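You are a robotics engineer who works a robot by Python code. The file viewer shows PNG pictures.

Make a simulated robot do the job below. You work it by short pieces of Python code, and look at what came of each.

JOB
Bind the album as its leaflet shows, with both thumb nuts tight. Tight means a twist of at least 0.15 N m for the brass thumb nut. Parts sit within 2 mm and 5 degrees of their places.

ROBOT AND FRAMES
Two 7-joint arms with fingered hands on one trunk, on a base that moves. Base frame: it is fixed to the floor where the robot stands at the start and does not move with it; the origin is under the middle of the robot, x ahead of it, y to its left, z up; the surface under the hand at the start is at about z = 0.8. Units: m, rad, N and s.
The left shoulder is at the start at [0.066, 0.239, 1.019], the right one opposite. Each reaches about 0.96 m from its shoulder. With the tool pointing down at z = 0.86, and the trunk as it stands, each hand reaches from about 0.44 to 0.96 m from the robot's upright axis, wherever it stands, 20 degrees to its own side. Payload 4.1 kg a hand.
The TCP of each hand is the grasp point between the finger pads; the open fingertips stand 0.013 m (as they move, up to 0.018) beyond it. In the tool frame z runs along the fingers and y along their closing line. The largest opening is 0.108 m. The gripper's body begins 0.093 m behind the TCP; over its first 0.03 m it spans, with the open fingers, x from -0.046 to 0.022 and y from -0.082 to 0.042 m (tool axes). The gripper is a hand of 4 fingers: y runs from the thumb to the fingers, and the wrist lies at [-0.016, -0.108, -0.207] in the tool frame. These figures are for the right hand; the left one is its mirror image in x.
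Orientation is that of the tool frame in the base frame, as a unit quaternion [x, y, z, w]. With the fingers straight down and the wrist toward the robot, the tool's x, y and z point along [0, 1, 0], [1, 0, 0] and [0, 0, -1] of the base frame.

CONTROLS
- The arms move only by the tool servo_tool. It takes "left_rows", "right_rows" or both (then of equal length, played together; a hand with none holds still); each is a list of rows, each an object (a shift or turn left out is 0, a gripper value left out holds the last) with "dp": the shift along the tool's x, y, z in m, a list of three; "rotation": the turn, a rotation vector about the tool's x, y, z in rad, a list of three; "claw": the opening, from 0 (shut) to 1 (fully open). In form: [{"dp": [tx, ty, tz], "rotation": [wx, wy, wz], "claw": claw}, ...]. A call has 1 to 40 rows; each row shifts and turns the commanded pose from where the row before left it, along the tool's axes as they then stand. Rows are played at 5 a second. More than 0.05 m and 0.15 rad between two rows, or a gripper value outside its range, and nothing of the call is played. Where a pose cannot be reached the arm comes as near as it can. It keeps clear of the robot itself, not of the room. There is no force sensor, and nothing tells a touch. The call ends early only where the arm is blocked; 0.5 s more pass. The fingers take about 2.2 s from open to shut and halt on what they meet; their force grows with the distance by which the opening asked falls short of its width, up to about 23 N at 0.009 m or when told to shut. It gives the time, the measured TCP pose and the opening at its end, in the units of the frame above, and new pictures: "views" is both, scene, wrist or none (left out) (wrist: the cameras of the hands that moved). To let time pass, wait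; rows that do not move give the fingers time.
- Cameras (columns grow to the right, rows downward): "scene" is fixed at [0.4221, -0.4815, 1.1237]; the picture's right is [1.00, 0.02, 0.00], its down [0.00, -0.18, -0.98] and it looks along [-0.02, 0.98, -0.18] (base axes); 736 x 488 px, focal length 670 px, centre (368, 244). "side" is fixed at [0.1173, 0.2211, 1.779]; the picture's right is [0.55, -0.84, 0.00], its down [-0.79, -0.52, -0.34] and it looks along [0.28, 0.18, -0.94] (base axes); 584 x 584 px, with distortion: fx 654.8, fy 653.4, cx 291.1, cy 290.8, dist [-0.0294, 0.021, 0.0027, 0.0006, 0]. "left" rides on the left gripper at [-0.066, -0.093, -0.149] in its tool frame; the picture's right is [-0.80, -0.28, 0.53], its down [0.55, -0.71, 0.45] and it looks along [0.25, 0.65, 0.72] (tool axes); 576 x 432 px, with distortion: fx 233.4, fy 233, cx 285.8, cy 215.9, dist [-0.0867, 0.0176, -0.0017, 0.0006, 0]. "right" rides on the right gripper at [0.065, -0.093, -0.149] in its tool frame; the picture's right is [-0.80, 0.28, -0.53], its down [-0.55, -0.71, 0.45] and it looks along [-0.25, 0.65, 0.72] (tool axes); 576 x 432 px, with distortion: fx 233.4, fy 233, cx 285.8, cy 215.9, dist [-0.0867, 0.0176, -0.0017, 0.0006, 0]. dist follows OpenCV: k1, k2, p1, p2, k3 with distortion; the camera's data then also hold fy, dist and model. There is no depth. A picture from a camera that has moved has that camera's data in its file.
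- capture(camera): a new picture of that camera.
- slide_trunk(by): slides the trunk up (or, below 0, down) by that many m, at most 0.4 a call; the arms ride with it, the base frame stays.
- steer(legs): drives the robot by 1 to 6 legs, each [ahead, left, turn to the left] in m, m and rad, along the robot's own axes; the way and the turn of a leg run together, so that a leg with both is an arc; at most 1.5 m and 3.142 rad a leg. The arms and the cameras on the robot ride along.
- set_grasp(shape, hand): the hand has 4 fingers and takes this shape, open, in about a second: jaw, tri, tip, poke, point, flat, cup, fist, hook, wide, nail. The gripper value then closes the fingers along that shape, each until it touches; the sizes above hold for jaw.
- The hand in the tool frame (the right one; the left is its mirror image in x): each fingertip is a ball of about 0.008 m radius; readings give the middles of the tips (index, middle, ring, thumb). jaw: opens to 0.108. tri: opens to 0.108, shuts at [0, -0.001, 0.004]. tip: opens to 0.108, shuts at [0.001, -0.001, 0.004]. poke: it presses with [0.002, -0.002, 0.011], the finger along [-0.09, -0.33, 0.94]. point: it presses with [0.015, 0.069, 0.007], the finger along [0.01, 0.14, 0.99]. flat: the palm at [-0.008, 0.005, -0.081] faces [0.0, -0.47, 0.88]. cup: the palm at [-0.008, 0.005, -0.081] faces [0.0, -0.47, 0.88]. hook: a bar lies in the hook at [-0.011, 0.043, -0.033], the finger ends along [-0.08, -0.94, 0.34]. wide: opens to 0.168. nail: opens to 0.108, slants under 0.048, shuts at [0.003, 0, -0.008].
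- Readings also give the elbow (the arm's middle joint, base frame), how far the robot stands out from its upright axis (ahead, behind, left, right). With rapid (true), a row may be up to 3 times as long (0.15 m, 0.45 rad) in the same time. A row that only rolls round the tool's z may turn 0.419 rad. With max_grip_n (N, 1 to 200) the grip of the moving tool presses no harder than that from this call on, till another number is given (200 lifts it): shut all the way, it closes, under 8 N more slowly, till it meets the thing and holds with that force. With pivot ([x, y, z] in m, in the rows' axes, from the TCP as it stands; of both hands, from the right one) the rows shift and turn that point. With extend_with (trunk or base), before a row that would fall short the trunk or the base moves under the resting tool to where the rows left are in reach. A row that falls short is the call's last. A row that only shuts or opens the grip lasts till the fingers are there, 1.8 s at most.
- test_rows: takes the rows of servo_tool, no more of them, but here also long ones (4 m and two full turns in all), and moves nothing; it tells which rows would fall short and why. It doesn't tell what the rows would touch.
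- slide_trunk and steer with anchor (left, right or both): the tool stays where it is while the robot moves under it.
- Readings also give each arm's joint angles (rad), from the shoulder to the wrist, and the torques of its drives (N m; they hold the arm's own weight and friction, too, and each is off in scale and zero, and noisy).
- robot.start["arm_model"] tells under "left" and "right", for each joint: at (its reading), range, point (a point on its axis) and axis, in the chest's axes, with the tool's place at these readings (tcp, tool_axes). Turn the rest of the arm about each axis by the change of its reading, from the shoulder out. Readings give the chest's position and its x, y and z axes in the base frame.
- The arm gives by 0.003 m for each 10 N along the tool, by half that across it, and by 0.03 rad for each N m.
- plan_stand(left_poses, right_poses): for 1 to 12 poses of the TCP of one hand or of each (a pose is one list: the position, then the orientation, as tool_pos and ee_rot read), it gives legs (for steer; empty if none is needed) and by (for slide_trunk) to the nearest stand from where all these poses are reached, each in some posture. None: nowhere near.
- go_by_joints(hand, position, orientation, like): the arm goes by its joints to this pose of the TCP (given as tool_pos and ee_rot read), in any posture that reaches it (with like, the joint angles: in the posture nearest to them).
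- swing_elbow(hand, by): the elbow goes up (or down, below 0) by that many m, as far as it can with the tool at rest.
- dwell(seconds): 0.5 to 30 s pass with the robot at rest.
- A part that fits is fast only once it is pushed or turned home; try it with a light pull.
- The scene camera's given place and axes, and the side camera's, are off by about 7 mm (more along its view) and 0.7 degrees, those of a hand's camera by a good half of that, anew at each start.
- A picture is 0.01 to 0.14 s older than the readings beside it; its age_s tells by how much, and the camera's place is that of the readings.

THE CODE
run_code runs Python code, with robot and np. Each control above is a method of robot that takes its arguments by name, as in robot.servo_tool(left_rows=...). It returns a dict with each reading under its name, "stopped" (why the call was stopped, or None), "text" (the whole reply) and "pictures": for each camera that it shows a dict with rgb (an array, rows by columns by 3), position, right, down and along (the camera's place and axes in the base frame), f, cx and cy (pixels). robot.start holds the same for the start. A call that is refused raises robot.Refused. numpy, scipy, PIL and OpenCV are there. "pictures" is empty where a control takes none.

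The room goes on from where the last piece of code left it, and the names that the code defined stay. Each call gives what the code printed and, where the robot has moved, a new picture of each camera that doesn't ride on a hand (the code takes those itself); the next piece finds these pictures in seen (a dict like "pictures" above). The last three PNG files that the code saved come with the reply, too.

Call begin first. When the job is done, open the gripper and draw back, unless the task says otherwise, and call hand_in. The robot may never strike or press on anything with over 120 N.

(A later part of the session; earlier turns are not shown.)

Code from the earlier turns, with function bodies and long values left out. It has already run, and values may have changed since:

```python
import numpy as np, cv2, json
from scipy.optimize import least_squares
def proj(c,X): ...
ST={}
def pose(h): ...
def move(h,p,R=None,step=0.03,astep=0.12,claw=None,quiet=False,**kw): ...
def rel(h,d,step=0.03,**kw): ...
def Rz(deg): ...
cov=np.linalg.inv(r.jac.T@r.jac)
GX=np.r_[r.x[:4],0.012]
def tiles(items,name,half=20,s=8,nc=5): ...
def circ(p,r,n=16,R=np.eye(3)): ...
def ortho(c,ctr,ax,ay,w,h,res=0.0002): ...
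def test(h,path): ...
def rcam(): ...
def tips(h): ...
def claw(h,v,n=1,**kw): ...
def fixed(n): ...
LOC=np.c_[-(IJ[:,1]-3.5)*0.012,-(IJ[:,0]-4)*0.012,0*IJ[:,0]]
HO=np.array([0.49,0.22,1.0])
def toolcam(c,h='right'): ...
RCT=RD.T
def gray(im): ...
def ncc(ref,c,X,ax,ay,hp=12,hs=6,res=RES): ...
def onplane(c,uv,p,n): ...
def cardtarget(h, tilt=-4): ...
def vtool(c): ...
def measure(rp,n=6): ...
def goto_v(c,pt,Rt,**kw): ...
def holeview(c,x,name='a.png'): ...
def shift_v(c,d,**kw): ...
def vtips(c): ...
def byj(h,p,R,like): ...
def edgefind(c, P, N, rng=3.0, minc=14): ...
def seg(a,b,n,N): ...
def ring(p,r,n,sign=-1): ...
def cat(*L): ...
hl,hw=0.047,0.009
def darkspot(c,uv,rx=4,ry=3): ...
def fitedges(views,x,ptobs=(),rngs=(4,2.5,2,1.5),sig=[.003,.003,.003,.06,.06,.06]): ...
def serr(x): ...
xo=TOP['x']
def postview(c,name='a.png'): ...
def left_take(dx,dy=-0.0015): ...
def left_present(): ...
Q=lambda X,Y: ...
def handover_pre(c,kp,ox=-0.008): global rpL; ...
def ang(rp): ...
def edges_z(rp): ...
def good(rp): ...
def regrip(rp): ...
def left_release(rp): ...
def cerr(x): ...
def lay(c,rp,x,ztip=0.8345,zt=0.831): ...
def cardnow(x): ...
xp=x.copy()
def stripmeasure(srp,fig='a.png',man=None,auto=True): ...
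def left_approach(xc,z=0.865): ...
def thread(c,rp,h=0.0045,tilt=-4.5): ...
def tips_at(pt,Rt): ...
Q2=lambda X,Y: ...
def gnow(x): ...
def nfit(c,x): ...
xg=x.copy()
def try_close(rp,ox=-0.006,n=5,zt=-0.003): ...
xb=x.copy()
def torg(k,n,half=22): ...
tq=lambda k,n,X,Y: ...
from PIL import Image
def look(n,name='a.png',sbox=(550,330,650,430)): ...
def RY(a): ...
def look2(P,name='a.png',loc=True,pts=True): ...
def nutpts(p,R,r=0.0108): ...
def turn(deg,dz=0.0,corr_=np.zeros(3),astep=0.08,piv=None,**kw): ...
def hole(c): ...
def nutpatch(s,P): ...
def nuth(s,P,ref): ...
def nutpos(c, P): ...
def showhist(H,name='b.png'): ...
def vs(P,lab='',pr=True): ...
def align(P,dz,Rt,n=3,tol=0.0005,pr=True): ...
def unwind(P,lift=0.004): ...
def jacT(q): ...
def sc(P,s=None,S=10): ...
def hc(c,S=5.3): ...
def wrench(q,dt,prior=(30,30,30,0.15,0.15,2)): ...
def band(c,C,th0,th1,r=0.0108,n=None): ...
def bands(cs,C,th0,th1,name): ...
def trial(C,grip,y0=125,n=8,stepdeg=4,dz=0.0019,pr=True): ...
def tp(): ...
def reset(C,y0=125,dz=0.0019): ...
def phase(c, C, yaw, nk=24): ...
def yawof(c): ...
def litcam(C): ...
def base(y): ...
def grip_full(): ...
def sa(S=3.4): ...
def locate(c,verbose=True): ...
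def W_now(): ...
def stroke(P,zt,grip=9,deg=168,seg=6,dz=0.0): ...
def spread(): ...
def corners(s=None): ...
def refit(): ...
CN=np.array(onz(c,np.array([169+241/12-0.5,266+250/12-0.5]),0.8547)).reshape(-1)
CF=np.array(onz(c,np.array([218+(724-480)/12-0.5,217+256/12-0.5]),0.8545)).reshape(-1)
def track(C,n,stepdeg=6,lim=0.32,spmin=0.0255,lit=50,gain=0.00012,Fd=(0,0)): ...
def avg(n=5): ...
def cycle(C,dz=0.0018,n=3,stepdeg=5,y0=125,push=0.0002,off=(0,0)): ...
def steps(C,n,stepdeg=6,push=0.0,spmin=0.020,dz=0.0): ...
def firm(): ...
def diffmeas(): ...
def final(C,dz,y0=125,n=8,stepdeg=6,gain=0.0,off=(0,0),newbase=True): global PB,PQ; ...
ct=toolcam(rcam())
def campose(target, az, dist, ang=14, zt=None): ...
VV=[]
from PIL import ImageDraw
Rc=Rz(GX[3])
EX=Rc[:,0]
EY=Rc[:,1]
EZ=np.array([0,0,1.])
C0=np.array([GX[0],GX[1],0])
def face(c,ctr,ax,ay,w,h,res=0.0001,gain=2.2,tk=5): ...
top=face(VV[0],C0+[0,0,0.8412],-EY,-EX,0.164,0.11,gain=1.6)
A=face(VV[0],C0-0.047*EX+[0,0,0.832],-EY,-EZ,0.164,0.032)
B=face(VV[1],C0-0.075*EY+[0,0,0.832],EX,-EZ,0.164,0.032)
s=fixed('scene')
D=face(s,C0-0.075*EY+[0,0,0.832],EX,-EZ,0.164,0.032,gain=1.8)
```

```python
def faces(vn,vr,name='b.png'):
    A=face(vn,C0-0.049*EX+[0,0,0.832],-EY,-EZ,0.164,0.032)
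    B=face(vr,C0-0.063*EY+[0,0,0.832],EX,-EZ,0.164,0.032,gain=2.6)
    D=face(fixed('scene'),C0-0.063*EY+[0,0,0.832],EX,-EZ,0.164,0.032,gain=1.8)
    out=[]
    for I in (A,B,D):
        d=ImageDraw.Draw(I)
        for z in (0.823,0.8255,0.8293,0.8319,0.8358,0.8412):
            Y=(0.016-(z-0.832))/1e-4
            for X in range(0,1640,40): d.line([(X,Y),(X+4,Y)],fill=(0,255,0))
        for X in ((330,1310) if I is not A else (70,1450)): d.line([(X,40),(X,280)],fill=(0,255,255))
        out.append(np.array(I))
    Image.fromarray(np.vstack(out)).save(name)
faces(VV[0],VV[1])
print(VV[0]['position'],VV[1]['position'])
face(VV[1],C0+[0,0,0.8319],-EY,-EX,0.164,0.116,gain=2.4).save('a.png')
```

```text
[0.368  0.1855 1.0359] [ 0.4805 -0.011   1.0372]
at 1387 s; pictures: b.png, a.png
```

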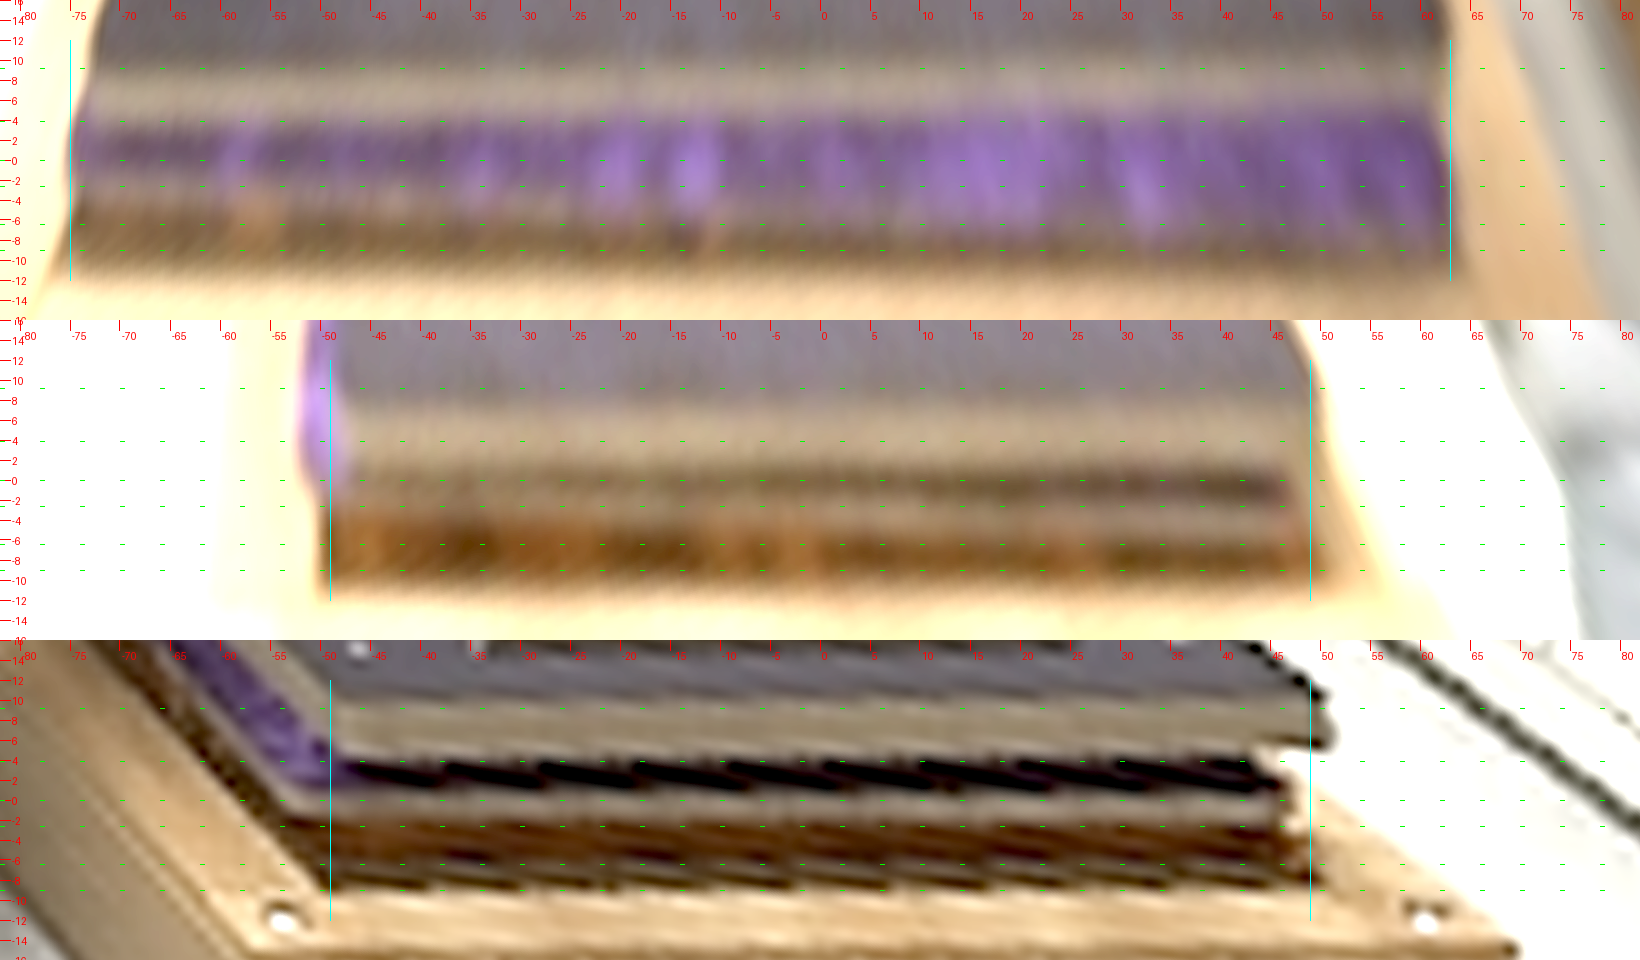

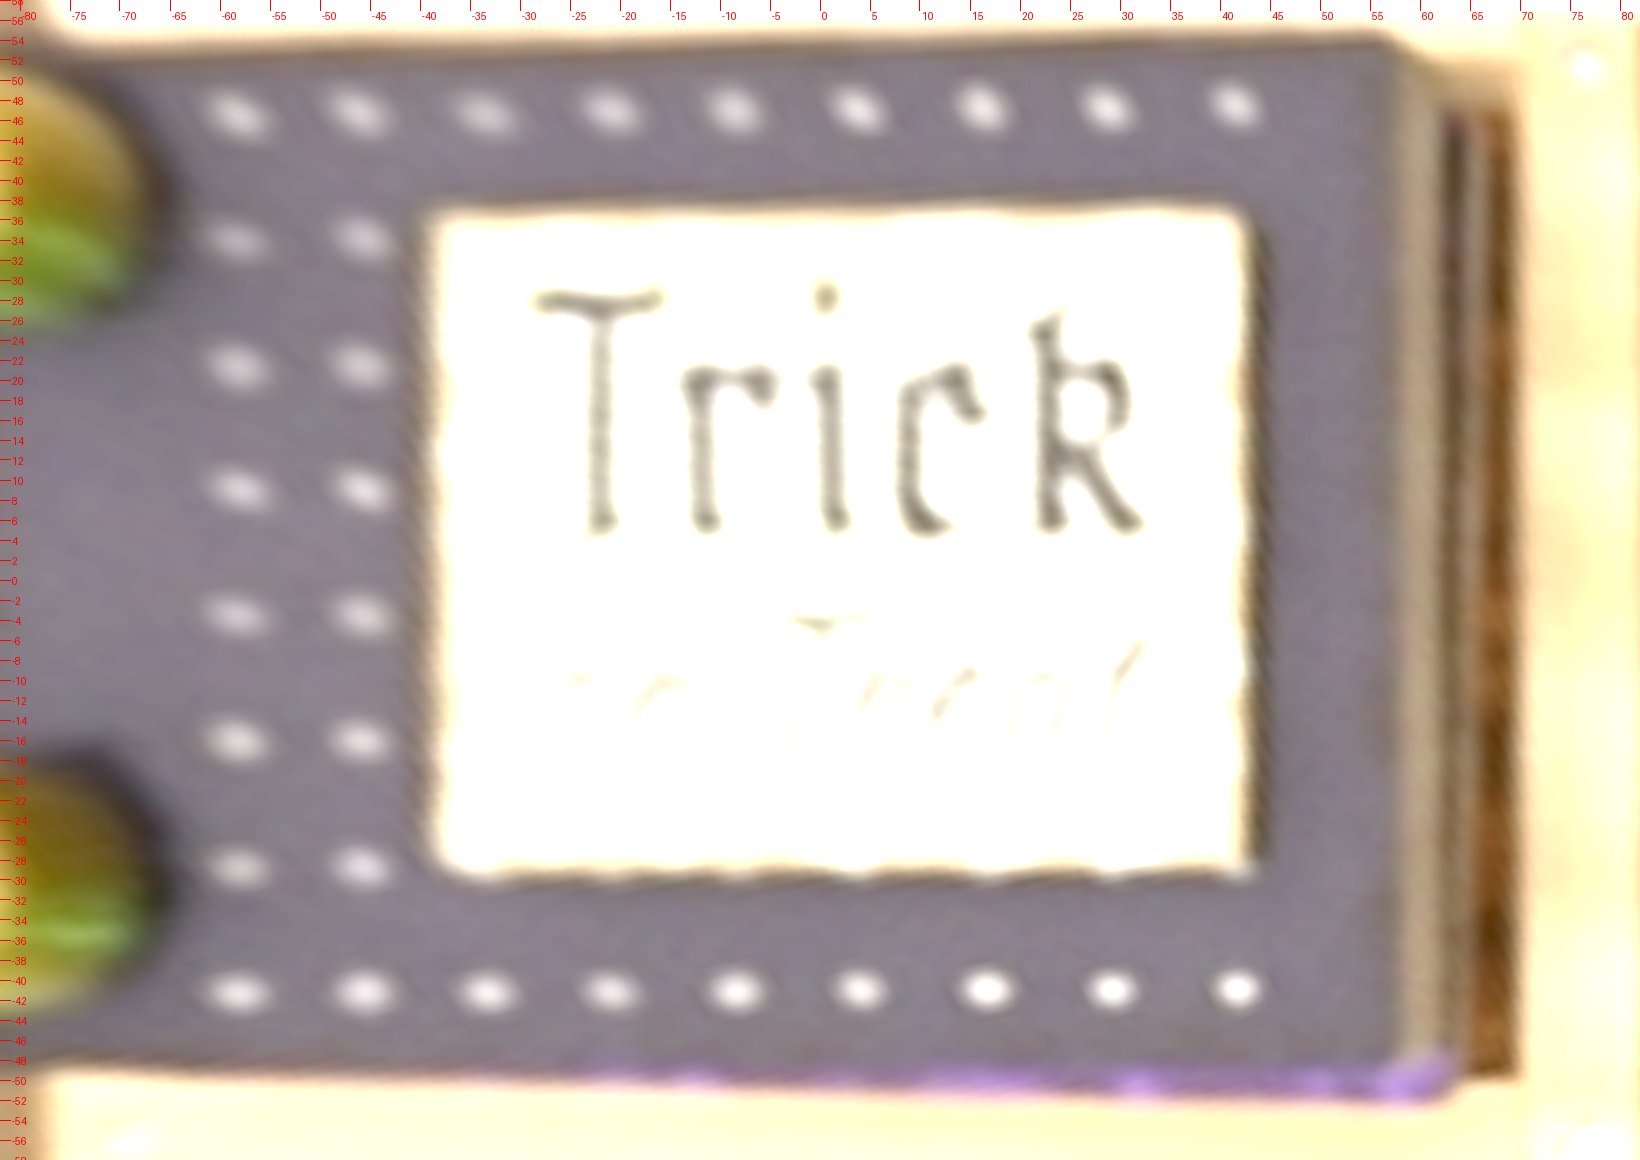

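```python
def nutfit(c,C):
    x=np.r_[C,0,0,0];Pm,Nm,Tm=ring([0,0,0],0.0030,20,sign=1)
    return x
def holeuv(c,C,r=0.0029):
    # fit the bore's rim on the nut's top face
    X=C.copy()
    for it in range(4):
        Pm,Nm,Tm=ring(X,r,24,sign=1);e,n,ok=edgefind(c,Pm+Nm*0.0002,(Nm,Tm),rng=2.0 if it<2 else 1.3,minc=3)
        if ok.sum()<8: return None
        U=Pm-X
        f=lambda v:((proj(c,X+[v[0],v[1],0]+U[ok]*v[2])-e[ok])*n[ok]).sum(1)
        v=least_squares(f,[0,0,1],x_scale=[1e-3,1e-3,0.3],loss='soft_l1',f_scale=0.2).x;X=X+[v[0],v[1],0];r*=v[2]
    return X,r,ok.sum()
def posts(views):
    out=[]
    for C in (CN,CF):
        rs=[holeuv(c,np.array([C[0],C[1],0.8546])) for c in views];print([None if r is None else (r[0][:2].round(4),round(r[1]*1e3,2),r[2]) for r in rs])
        good=[(c,proj(c,[r[0]])[0]) for c,r in zip(views,rs) if r is not None]
        X=least_squares(lambda X:np.r_[np.concatenate([proj(c,[X])[0]-uv for c,uv in good]),(X[2]-0.8546)/0.003],C,x_scale=1e-3).x;out.append(X)
    a,b=out;yaw=np.degrees(np.arctan2(b[1]-a[1],b[0]-a[0]));m=(a+b)/2
    ctr=m-0.064*np.array([-np.sin(np.radians(yaw)),np.cos(np.radians(yaw)),0])
    print('posts',a.round(4),b.round(4),'dist',round(np.linalg.norm(b-a)*1e3,1),'yaw-ideal',round(yaw-GX[3],2),'dot-centre offset mm',((ctr[:2]-GX[:2])*1e3).round(1))
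    return a,b
VP=[VV[0],VV[2]]
for p_,az in (((0.56,0.20,0.895),0),((0.59,0.255,0.895),60)):
    move('right',p_,RY(az),quiet=True); VP.append(locate(rcam()))
pa,pb=posts(VP)
it=[(c,proj(c,[C])[0],proj(c,np.vstack([circ(C,0.003,12),C]))) for C in (pa,pb) for c in VP]
tiles(it,'a.png',half=16,s=12,nc=4)
```

```text
locate n 142 near 0 dots 25 rms 0.04 shift [ 0.3 -0.5  0.4] [ 0.02  0.02 -0.04]
locate n 45 near 0 dots 26 rms 0.07 shift [1.7 1.3 0.5] [-0.16 -0.18 -0.02]
[(array([0.49, 0.25]), np.float64(3.16), np.int64(24)), (array([0.49  , 0.2502]), np.float64(3.23), np.int64(24)), (array([0.49, 0.25]), np.float64(3.21), np.int64(24)), (array([0.4901, 0.25  ]), np.float64(3.24), np.int64(24))]
[(array([0.5543, 0.2505]), np.float64(3.03), np.int64(24)), (array([0.5544, 0.2505]), np.float64(2.91), np.int64(24)), (array([0.5537, 0.2504]), np.float64(3.22), np.int64(24)), (array([0.5539, 0.2504]), np.float64(3.29), np.int64(24))]
posts [0.49   0.25   0.8545] [0.5538 0.2504 0.8549] dist 63.7 yaw-ideal -0.02 dot-centre offset mm [ 0.4 -0.4]
at 1391 s; pictures: scene, side, a.png
```

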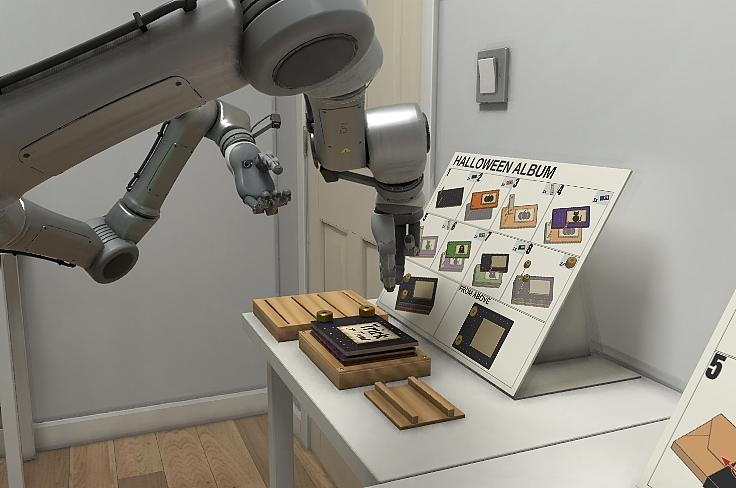

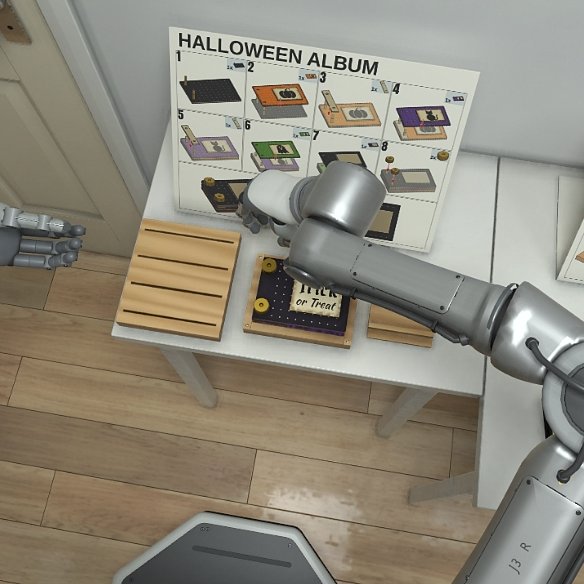

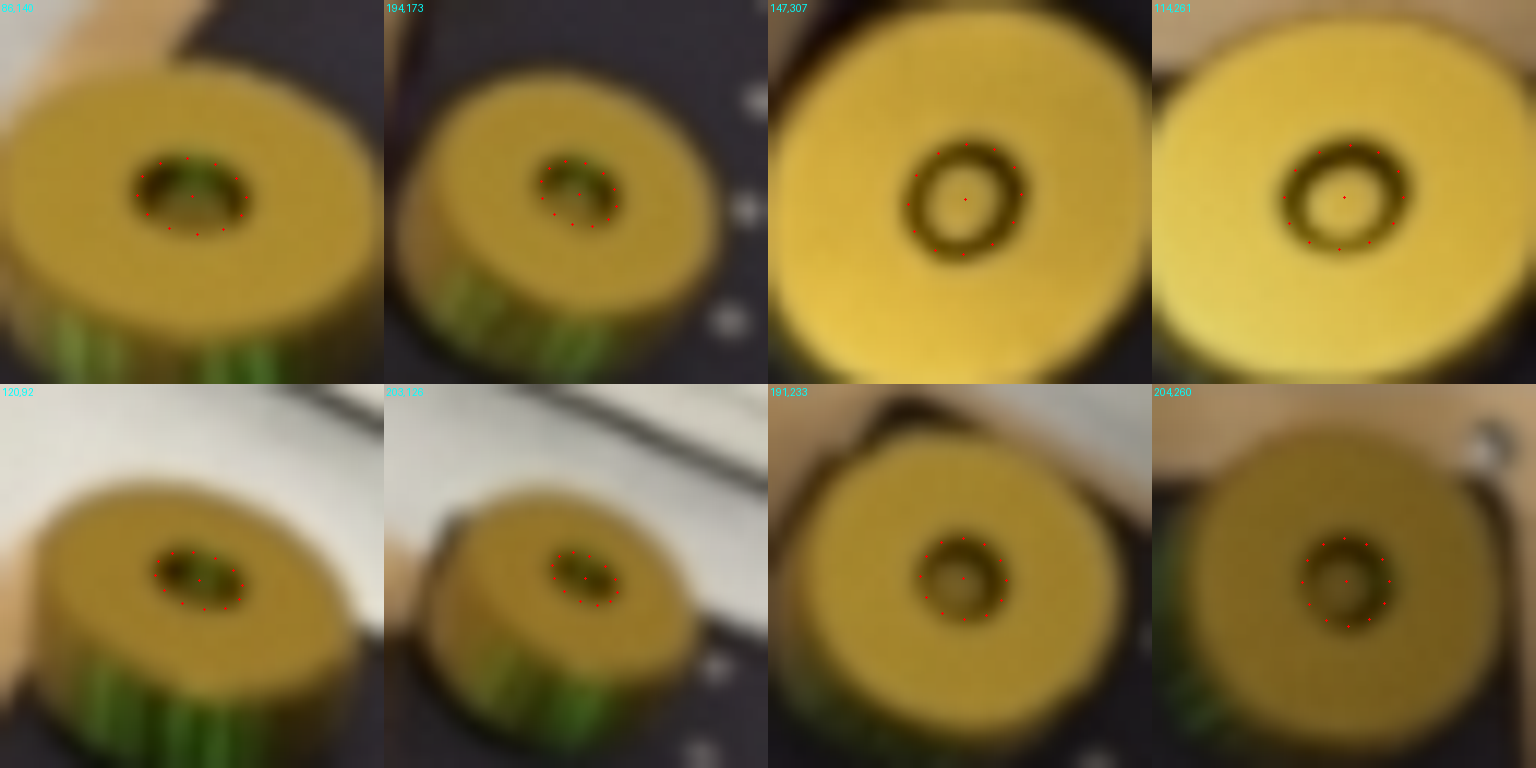

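```python
print(pose('right'), corners())
rel('right',[0,0,0.02])
p,R=campose((0.475,0.13,0.832),-20,0.24,18); p[2]=max(p[2],0.885); print(p)
move('right',[p[0],p[1],0.92],R); move('right',p,R)
vn=locate(rcam())
rel('right',[0,0,0.03])
p,R=campose((0.52,0.11,0.832),70,0.24,18); p[2]=max(p[2],0.885); print(p)
move('right',[p[0],p[1],0.92],R); move('right',p,R)
vr=locate(rcam())
faces(vn,vr,'b.png')
face(vr, C0+[0,0,0.8319], -EY, -EX, 0.164,0.116, gain=2.4).save('a.png')
Image.fromarray(np.hstack([vn['rgb'],vr['rgb']])).save('c.png')
```

```text
(array([0.5915, 0.2541, 0.8948]), array([[-0.8664,  0.4994,  0.0027],
       [ 0.4994,  0.8664, -0.0036],
       [-0.0041, -0.0018, -1.    ]])) [(np.float64(1.4), np.float64(0.0)), (np.float64(2.5), np.float64(-0.3))]
[0.4218 0.0815 0.8902]
right at [0.4403 0.0987 0.9158] err mm [18.5 17.3 -4.2] deg [0.38 0.28 9.07]
right at [0.4399 0.0993 0.9165] err mm [18.1 17.9 26.3] deg [-0.07  0.47  8.5 ]
locate n 81 near 0 dots 30 rms 0.08 shift [ 0.5 -0.5  0.6] [ 0.02 -0.08  0.03]
[0.5685 0.0568 0.8902]
right at [0.5689 0.0557 0.9194] err mm [ 0.3 -1.1 -0.6] deg [ 0.09  0.21 -0.22]
right at [0.5684 0.0568 0.8899] err mm [-0.2  0.  -0.3] deg [-0.3  -0.13  0.13]
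locate n 121 near 0 dots 30 rms 0.07 shift [2.3 0.8 1.1] [ 0.08 -0.36  0.02]
at 1400 s; pictures: scene, side, b.png, a.png, c.png
```

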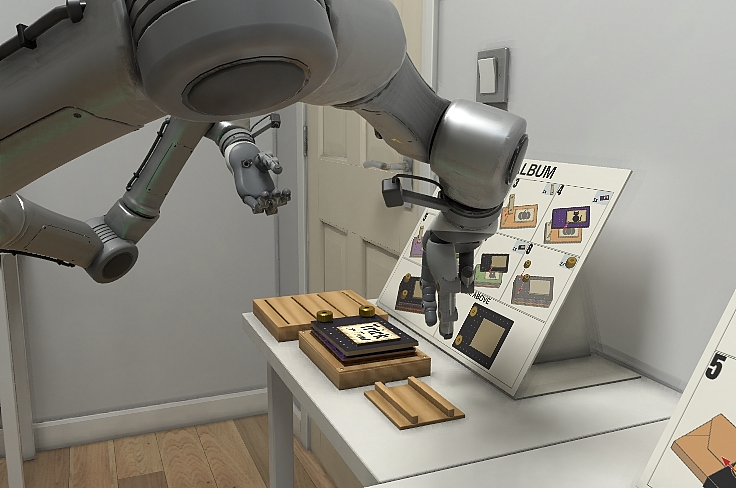

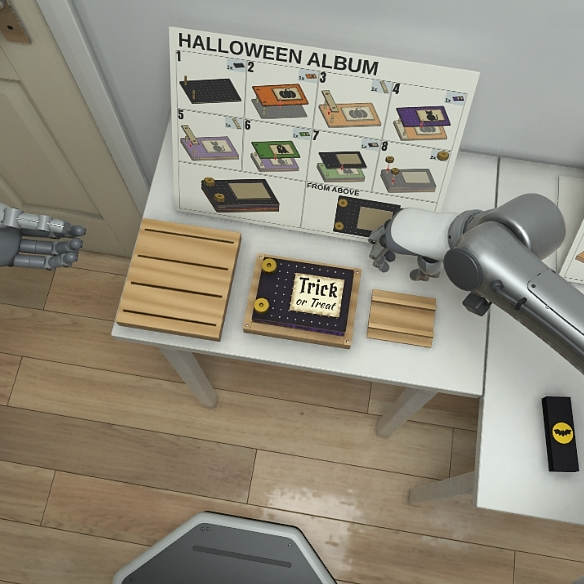

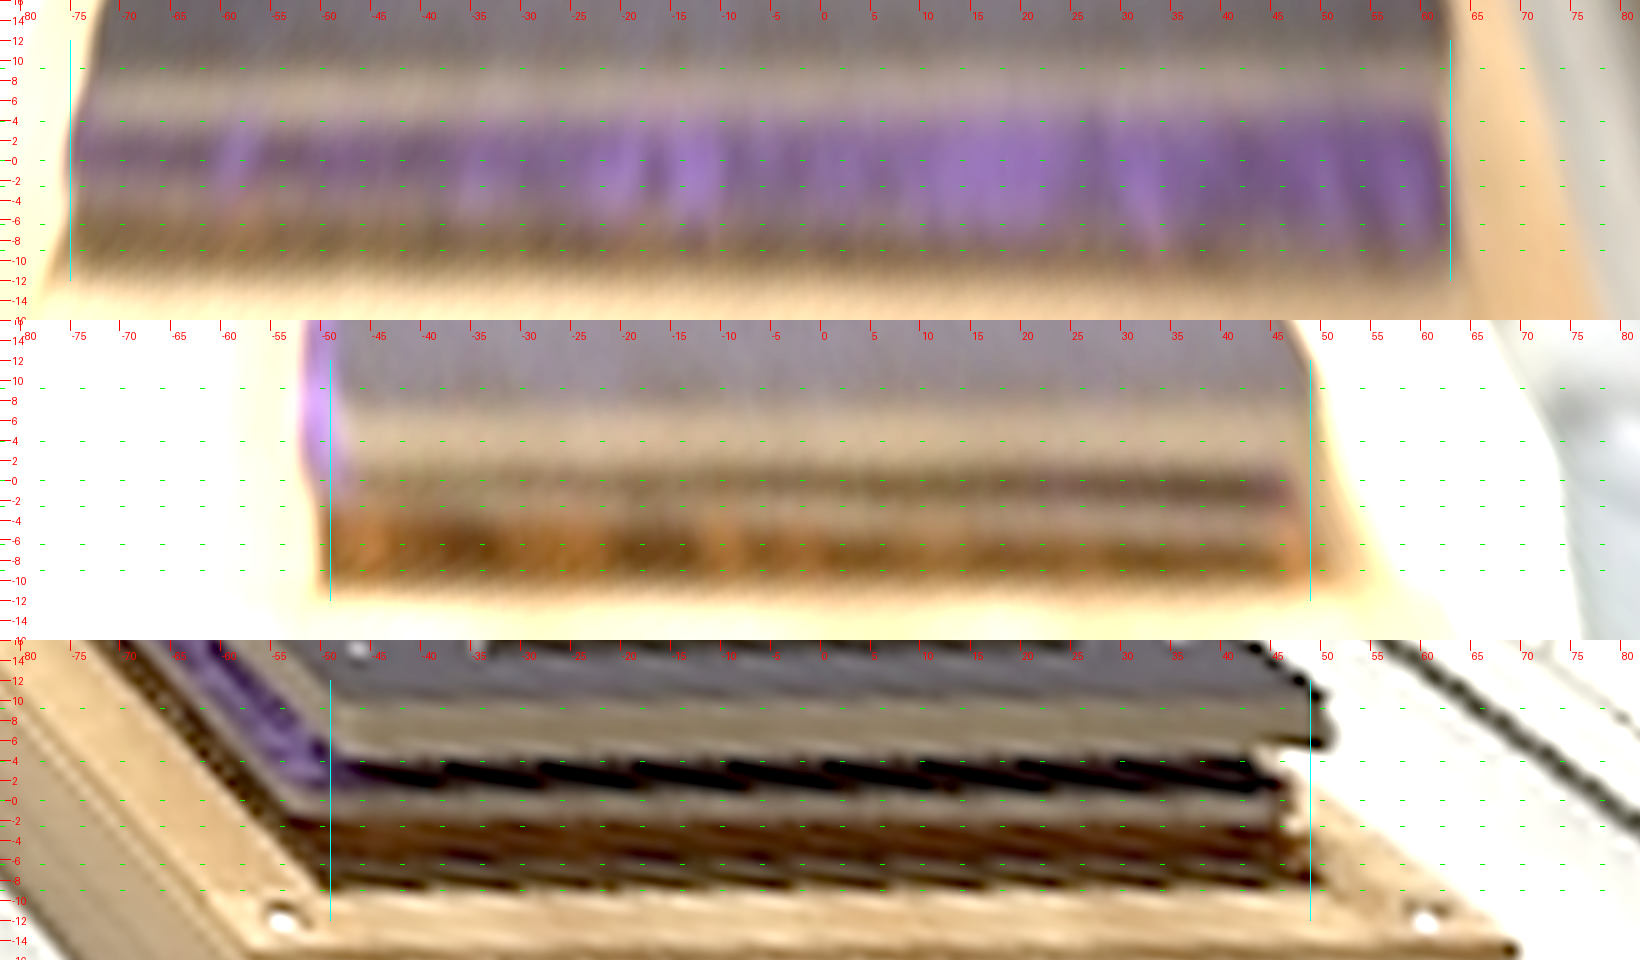

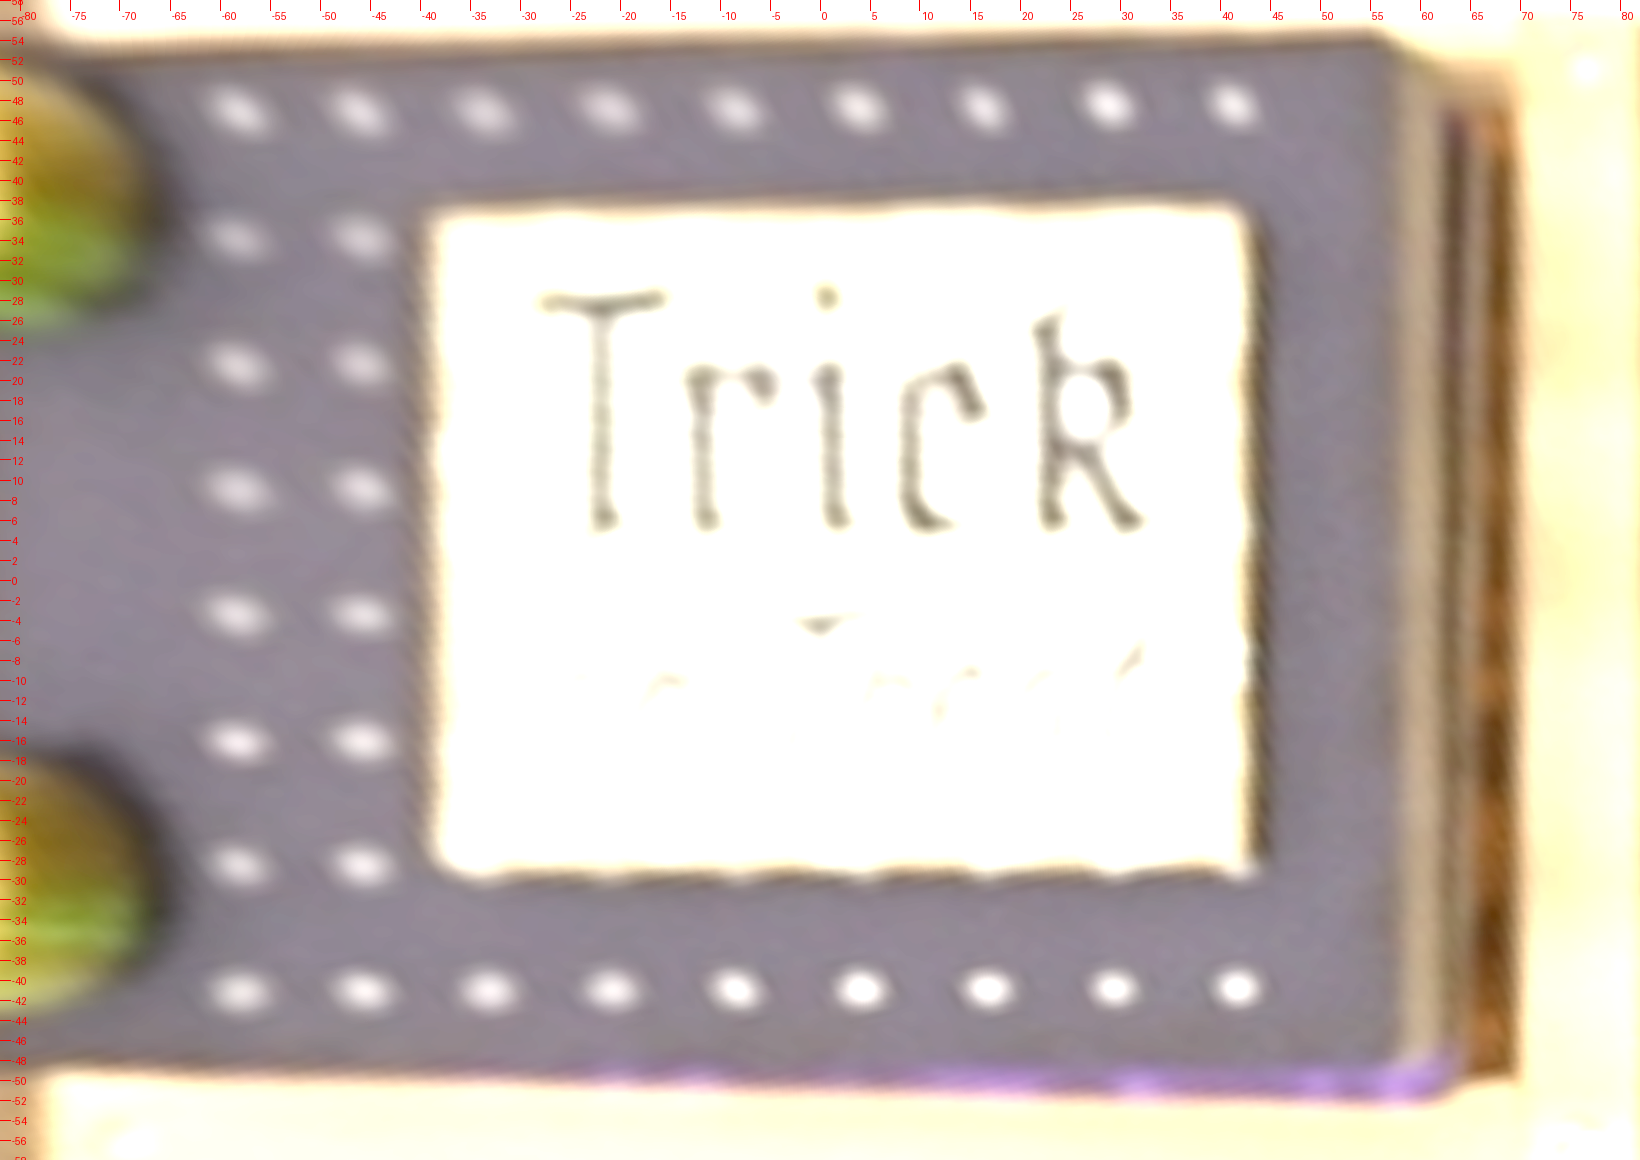

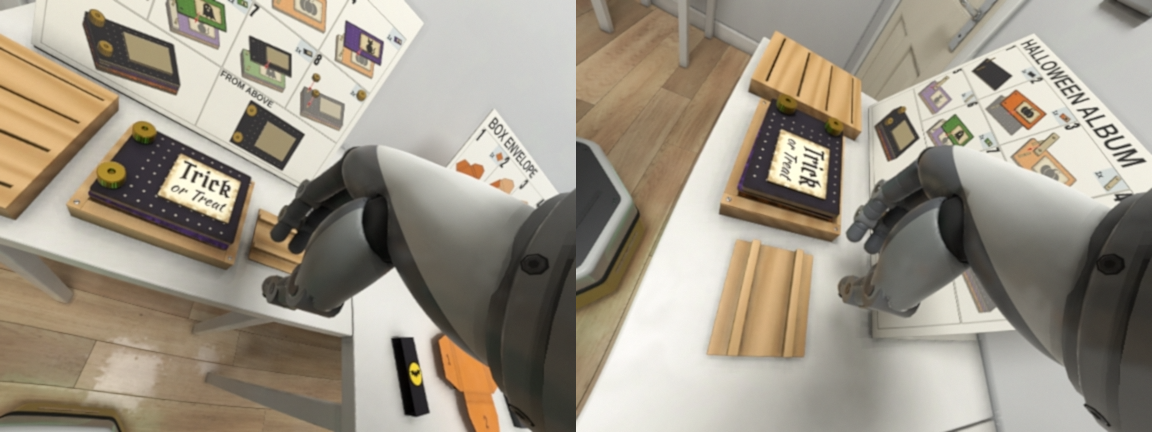

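```python
move('right',[0.568,0.057,0.92],RY(70),quiet=True)
move('right',[0.524,0.14,0.90],RY(0))
ims=[]
for v in (0.56,1.0):
    claw('right',v,2)
    s=fixed('scene');T=tips('right');print(v,np.array(ST['right_fingertips']).round(4))
    U=proj(s,T);u,w=proj(s,np.array([[0.524,0.14,0.90]]))[0].astype(int)
    I=Image.fromarray(s['rgb']).crop((u-90,w-110,u+90,w+90)).resize((900,1000),Image.BICUBIC);d=ImageDraw.Draw(I)
    for a,b in U:
        X=(a-(u-90)+0.5)*5;Y=(b-(w-110)+0.5)*5;r=8*1.07*5;d.ellipse([X-r,Y-r,X+r,Y+r],outline=(255,0,0))
    ims.append(np.array(I))
Image.fromarray(np.hstack(ims)).save('a.png')
```

```text
right at [0.5248 0.1416 0.8976] err mm [ 0.8  1.6 -2.4] deg [-0.16  0.03 -0.33]
0.56 [[ 0.01    0.0363  0.0041]
 [-0.0101  0.0378  0.004 ]
 [-0.0272 -0.0078 -0.0596]
 [-0.0035 -0.0381  0.0032]]
1.0 [[ 0.0084  0.0567  0.0054]
 [-0.0101  0.061   0.006 ]
 [-0.0272 -0.0078 -0.0596]
 [-0.0071 -0.0611  0.0014]]
at 1406 s; pictures: scene, side, a.png
```

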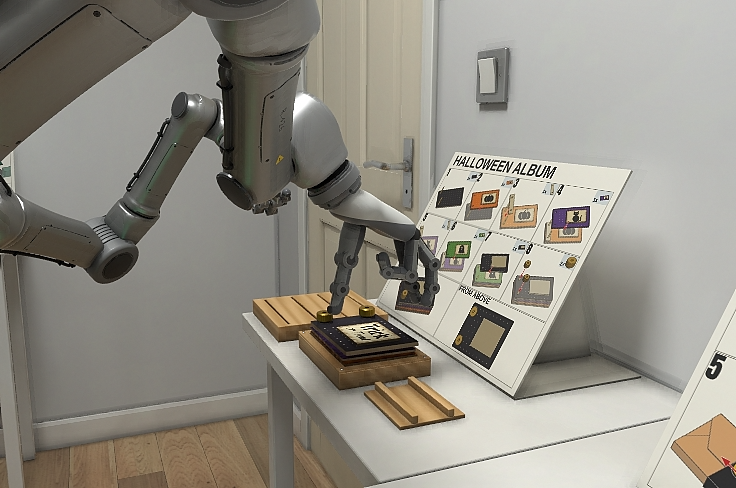

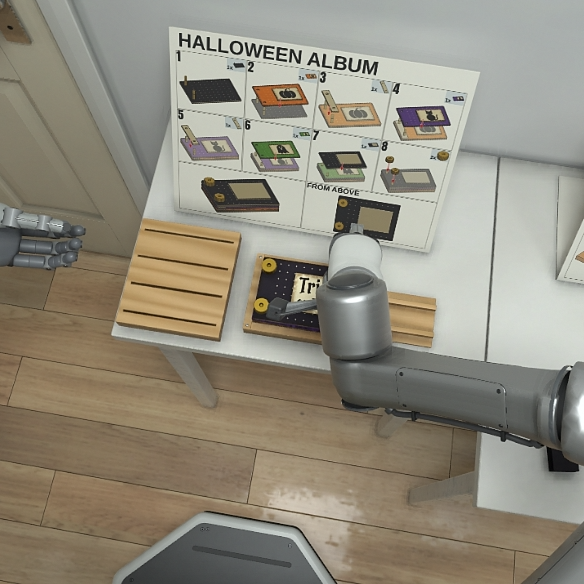

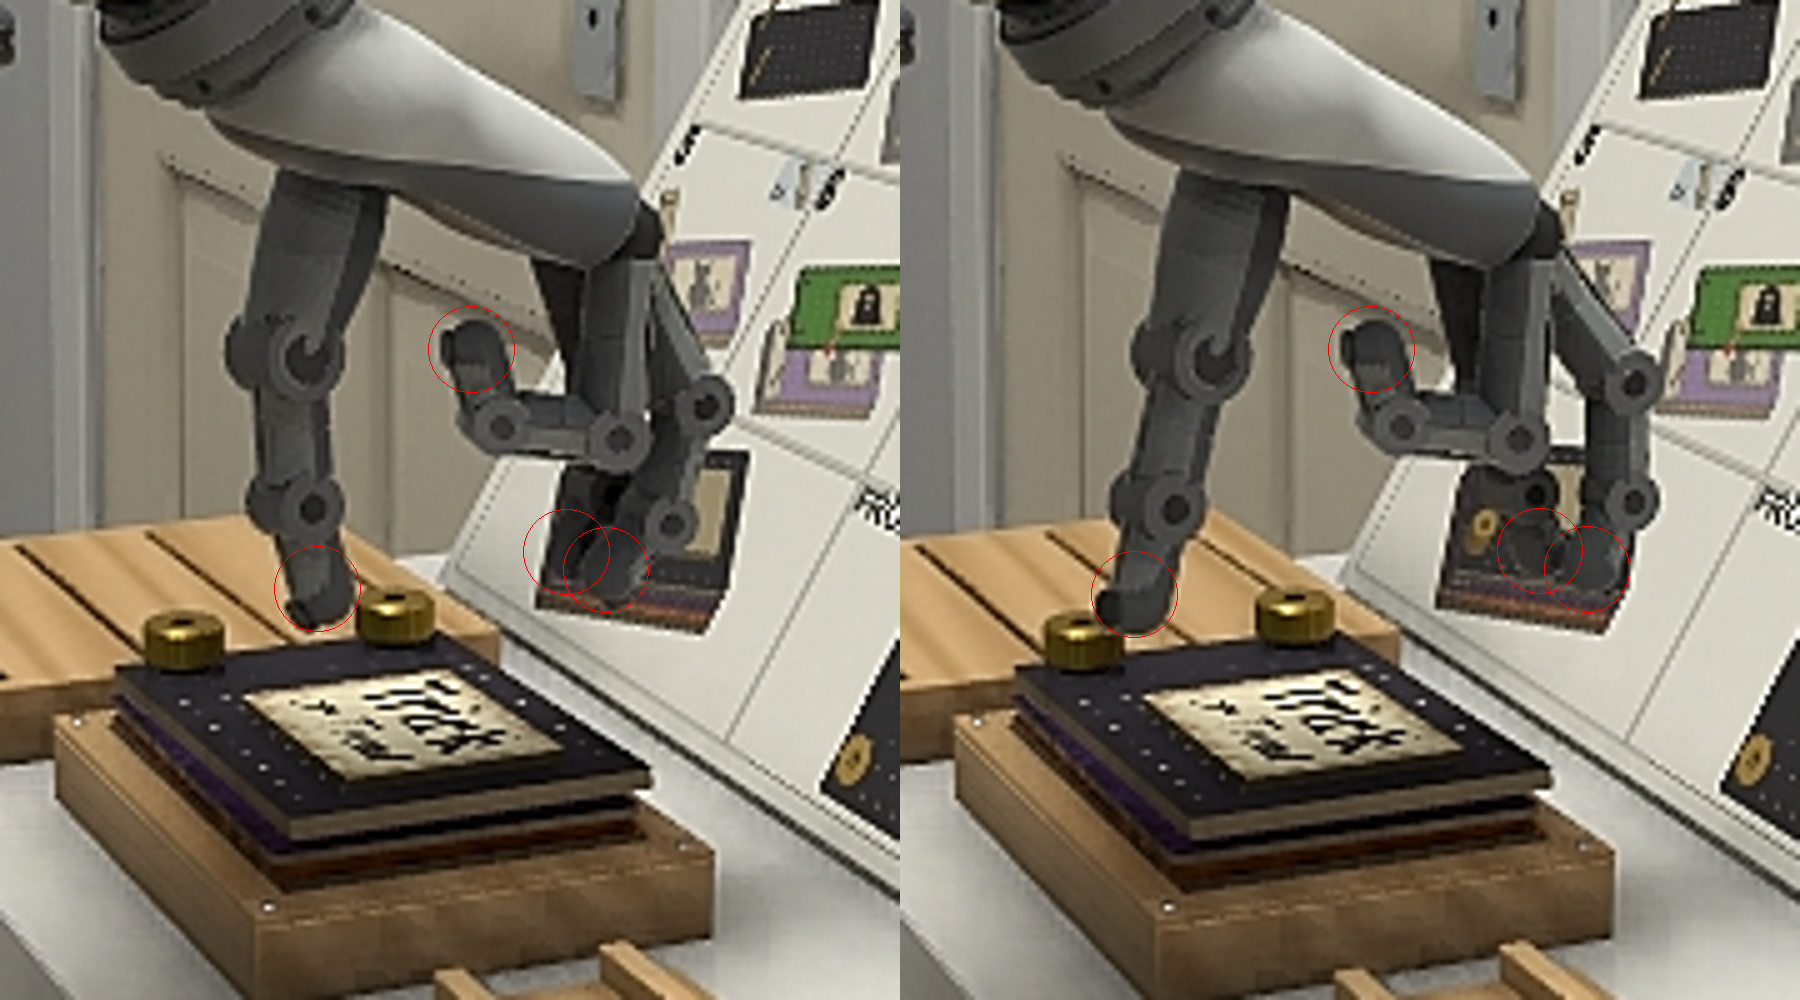

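```python
claw('right',0.56,2)
th=np.array(ST['right_fingertips'])[3];print(th, ST['right_joints'] if 'right_joints' in ST else [k for k in ST.keys()])
for yaw in (-30,-38,-45):
    R=RY(yaw);P=np.array([0.460,0.138,0.835])-R@th
    print(yaw,P.round(4),(P+np.array(ST['right_fingertips'])@R.T).round(4))
    test('right',[(P+[0,0,0.05],R),(P,R),(P+[0.008,0,0],R)])
```

```text
[-0.003  -0.0349  0.003 ] ['stopped', 'time', 'left_tool_pos', 'left_ee_rot', 'left_opening', 'left_shape', 'left_fingertips', 'left_joint angles', 'left_joint torques', 'left_elbow', 'right_tool_pos', 'right_ee_rot', 'right_opening', 'right_shape', 'right_fingertips', 'right_joint angles', 'right_joint torques', 'right_elbow', 'trunk travel left (down, up)', 'robot x, y, heading', 'stands out', 'chest position', 'chest axes', 'arm_model', "right joints allow a turn about the tool's z of", 'right hand out of reach, approached as far as the arm can', "left joints allow a turn about the tool's z of"]
-30 [0.4917 0.1231 0.838 ] [[0.5289 0.1133 0.8333]
 [0.5176 0.0966 0.834 ]
 [0.4714 0.1035 0.8976]
 [0.46   0.138  0.835 ]]
every row is in reach
right fingertips at the last pose, as now bent (base frame): [[0.444, 0.32, 0.834], [0.441, 0.301, 0.834], [0.395, 0.289, 0.897], [0.371, 0.316, 0.835]]
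-38 [0.4893 0.1189 0.838 ] [[0.5248 0.104  0.8333]
 [0.5113 0.0889 0.834 ]
 [0.4665 0.1022 0.8976]
 [0.46   0.138  0.835 ]]
every row is in reach
right fingertips at the last pose, as now bent (base frame): [[0.444, 0.31, 0.834], [0.439, 0.292, 0.834], [0.392, 0.286, 0.897], [0.371, 0.316, 0.835]]
-45 [0.4868 0.1154 0.838 ] [[0.5202 0.0964 0.8333]
 [0.5049 0.0831 0.834 ]
 [0.4621 0.1017 0.8976]
 [0.46   0.138  0.835 ]]
every row is in reach
right fingertips at the last pose, as now bent (base frame): [[0.443, 0.301, 0.834], [0.435, 0.284, 0.834], [0.388, 0.284, 0.897], [0.371, 0.316, 0.834]]
at 1408 s; pictures: scene, side
```

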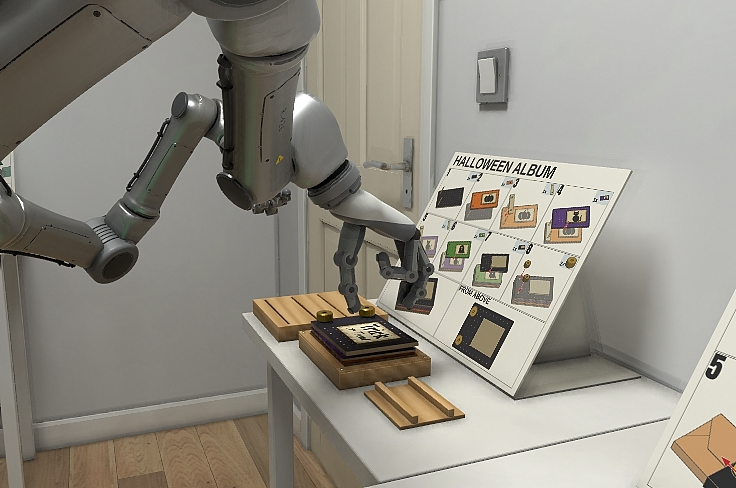

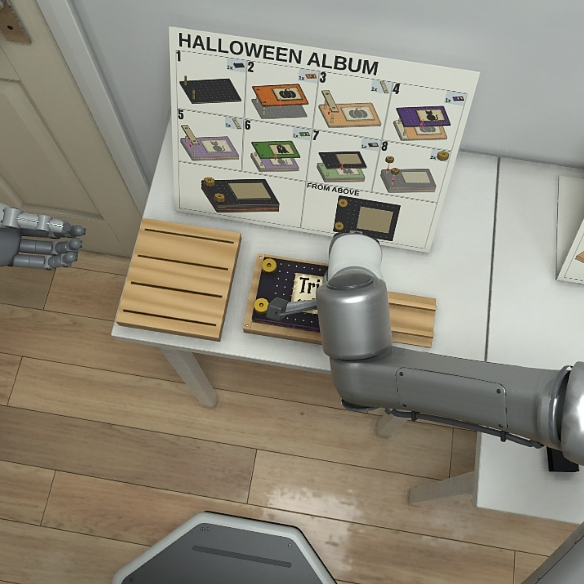

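```python
R=RY(-38);P=np.array([0.457,0.138,0.835])-R@th
move('right',P+[0,0,0.05],R)
move('right',P+[0,0,0.02],R,step=0.015)
c=locate(rcam());print(vtips(c).round(4), tips('right').round(4))
Image.fromarray(c['rgb']).resize((1152,864),Image.BICUBIC).save('a.png')
```

```text
right at [0.4842 0.1191 0.8878] err mm [-2.2  0.2 -0.2] deg [ 0.17 -0.19 -0.22]
right at [0.4881 0.1184 0.859 ] err mm [ 1.7 -0.5  1. ] deg [-0.22 -0.06  0.19]
locate n 40 near 0 dots 30 rms 0.08 shift [-0.5 -0.2  0.2] [-0.07 -0.17  0.14]
[[0.5233 0.1014 0.8542]
 [0.5123 0.0864 0.8542]
 [0.4653 0.1006 0.9175]
 [0.4562 0.1371 0.8548]] [[0.5232 0.1023 0.8553]
 [0.5122 0.0873 0.8554]
 [0.4652 0.1019 0.9186]
 [0.456  0.138  0.8557]]
at 1410 s; pictures: scene, side, a.png
```

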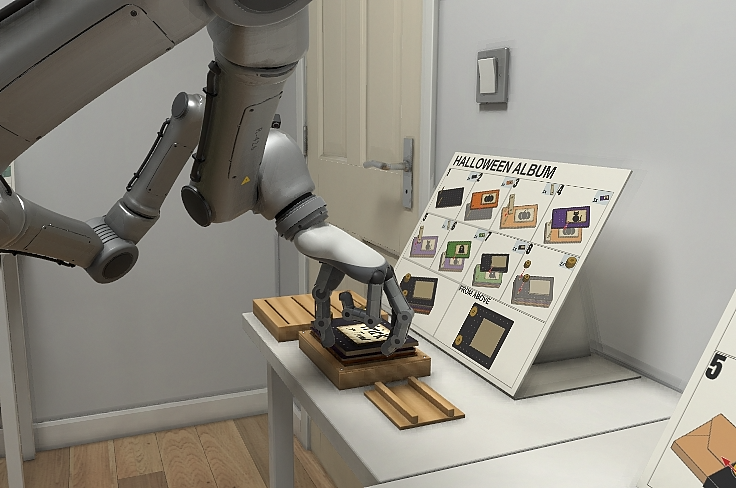

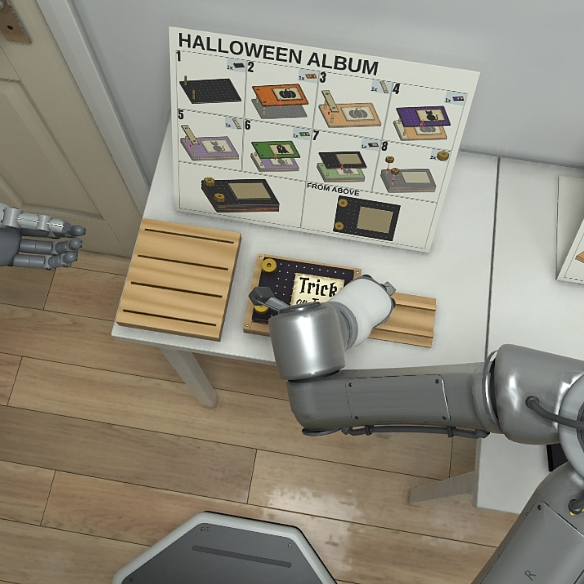

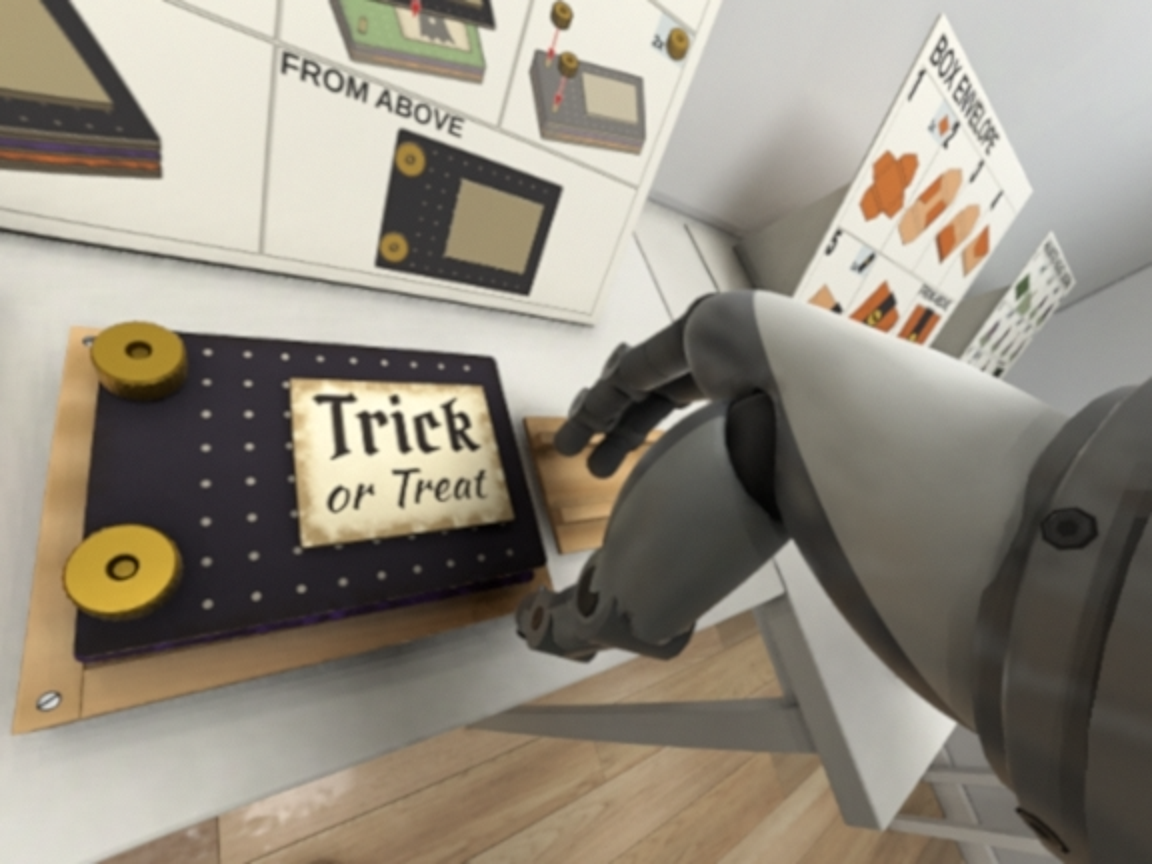

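```python
shift_v(c,np.array([0.4575,0.138,0.840])-vtips(c)[3],step=0.008)
c=locate(rcam());print(vtips(c)[3].round(4))
shift_v(c,np.array([0.4590,0.138,0.8352])-vtips(c)[3],step=0.003)
c=locate(rcam());print(vtips(c).round(4))
Tq0=avg(4).mean(0);q0=np.array(ST['right_joint angles'])
def edgeview(c): return np.array(face(c,C0-0.050*EX+[0,0,0.8319],-EY,-EX,0.164,0.024,gain=2.6))
def scv(S=8): return np.array(Image.fromarray(fixed('scene')['rgb']).crop((295,305,440,385)).resize((145*S,80*S),Image.BICUBIC))
EV=[edgeview(c)];Image.fromarray(EV[0]).save('a.png');Image.fromarray(scv()).save('b.png')
print(corners())
```

```text
locate n 38 near 0 dots 30 rms 0.1 shift [ 0.4 -1.7  1.1] [-0.07 -0.29  0.08]
[0.4578 0.1379 0.8396]
locate n 37 near 0 dots 30 rms 0.07 shift [-0.3  0.4  0.7] [-0.   -0.36  0.16]
[[0.526  0.1021 0.8352]
 [0.515  0.0871 0.8352]
 [0.4679 0.1012 0.8985]
 [0.4589 0.1378 0.8358]]
[(np.float64(2.0), np.float64(-0.3)), (np.float64(2.8), np.float64(-0.3))]
at 1414 s; pictures: scene, side, a.png, b.png
```

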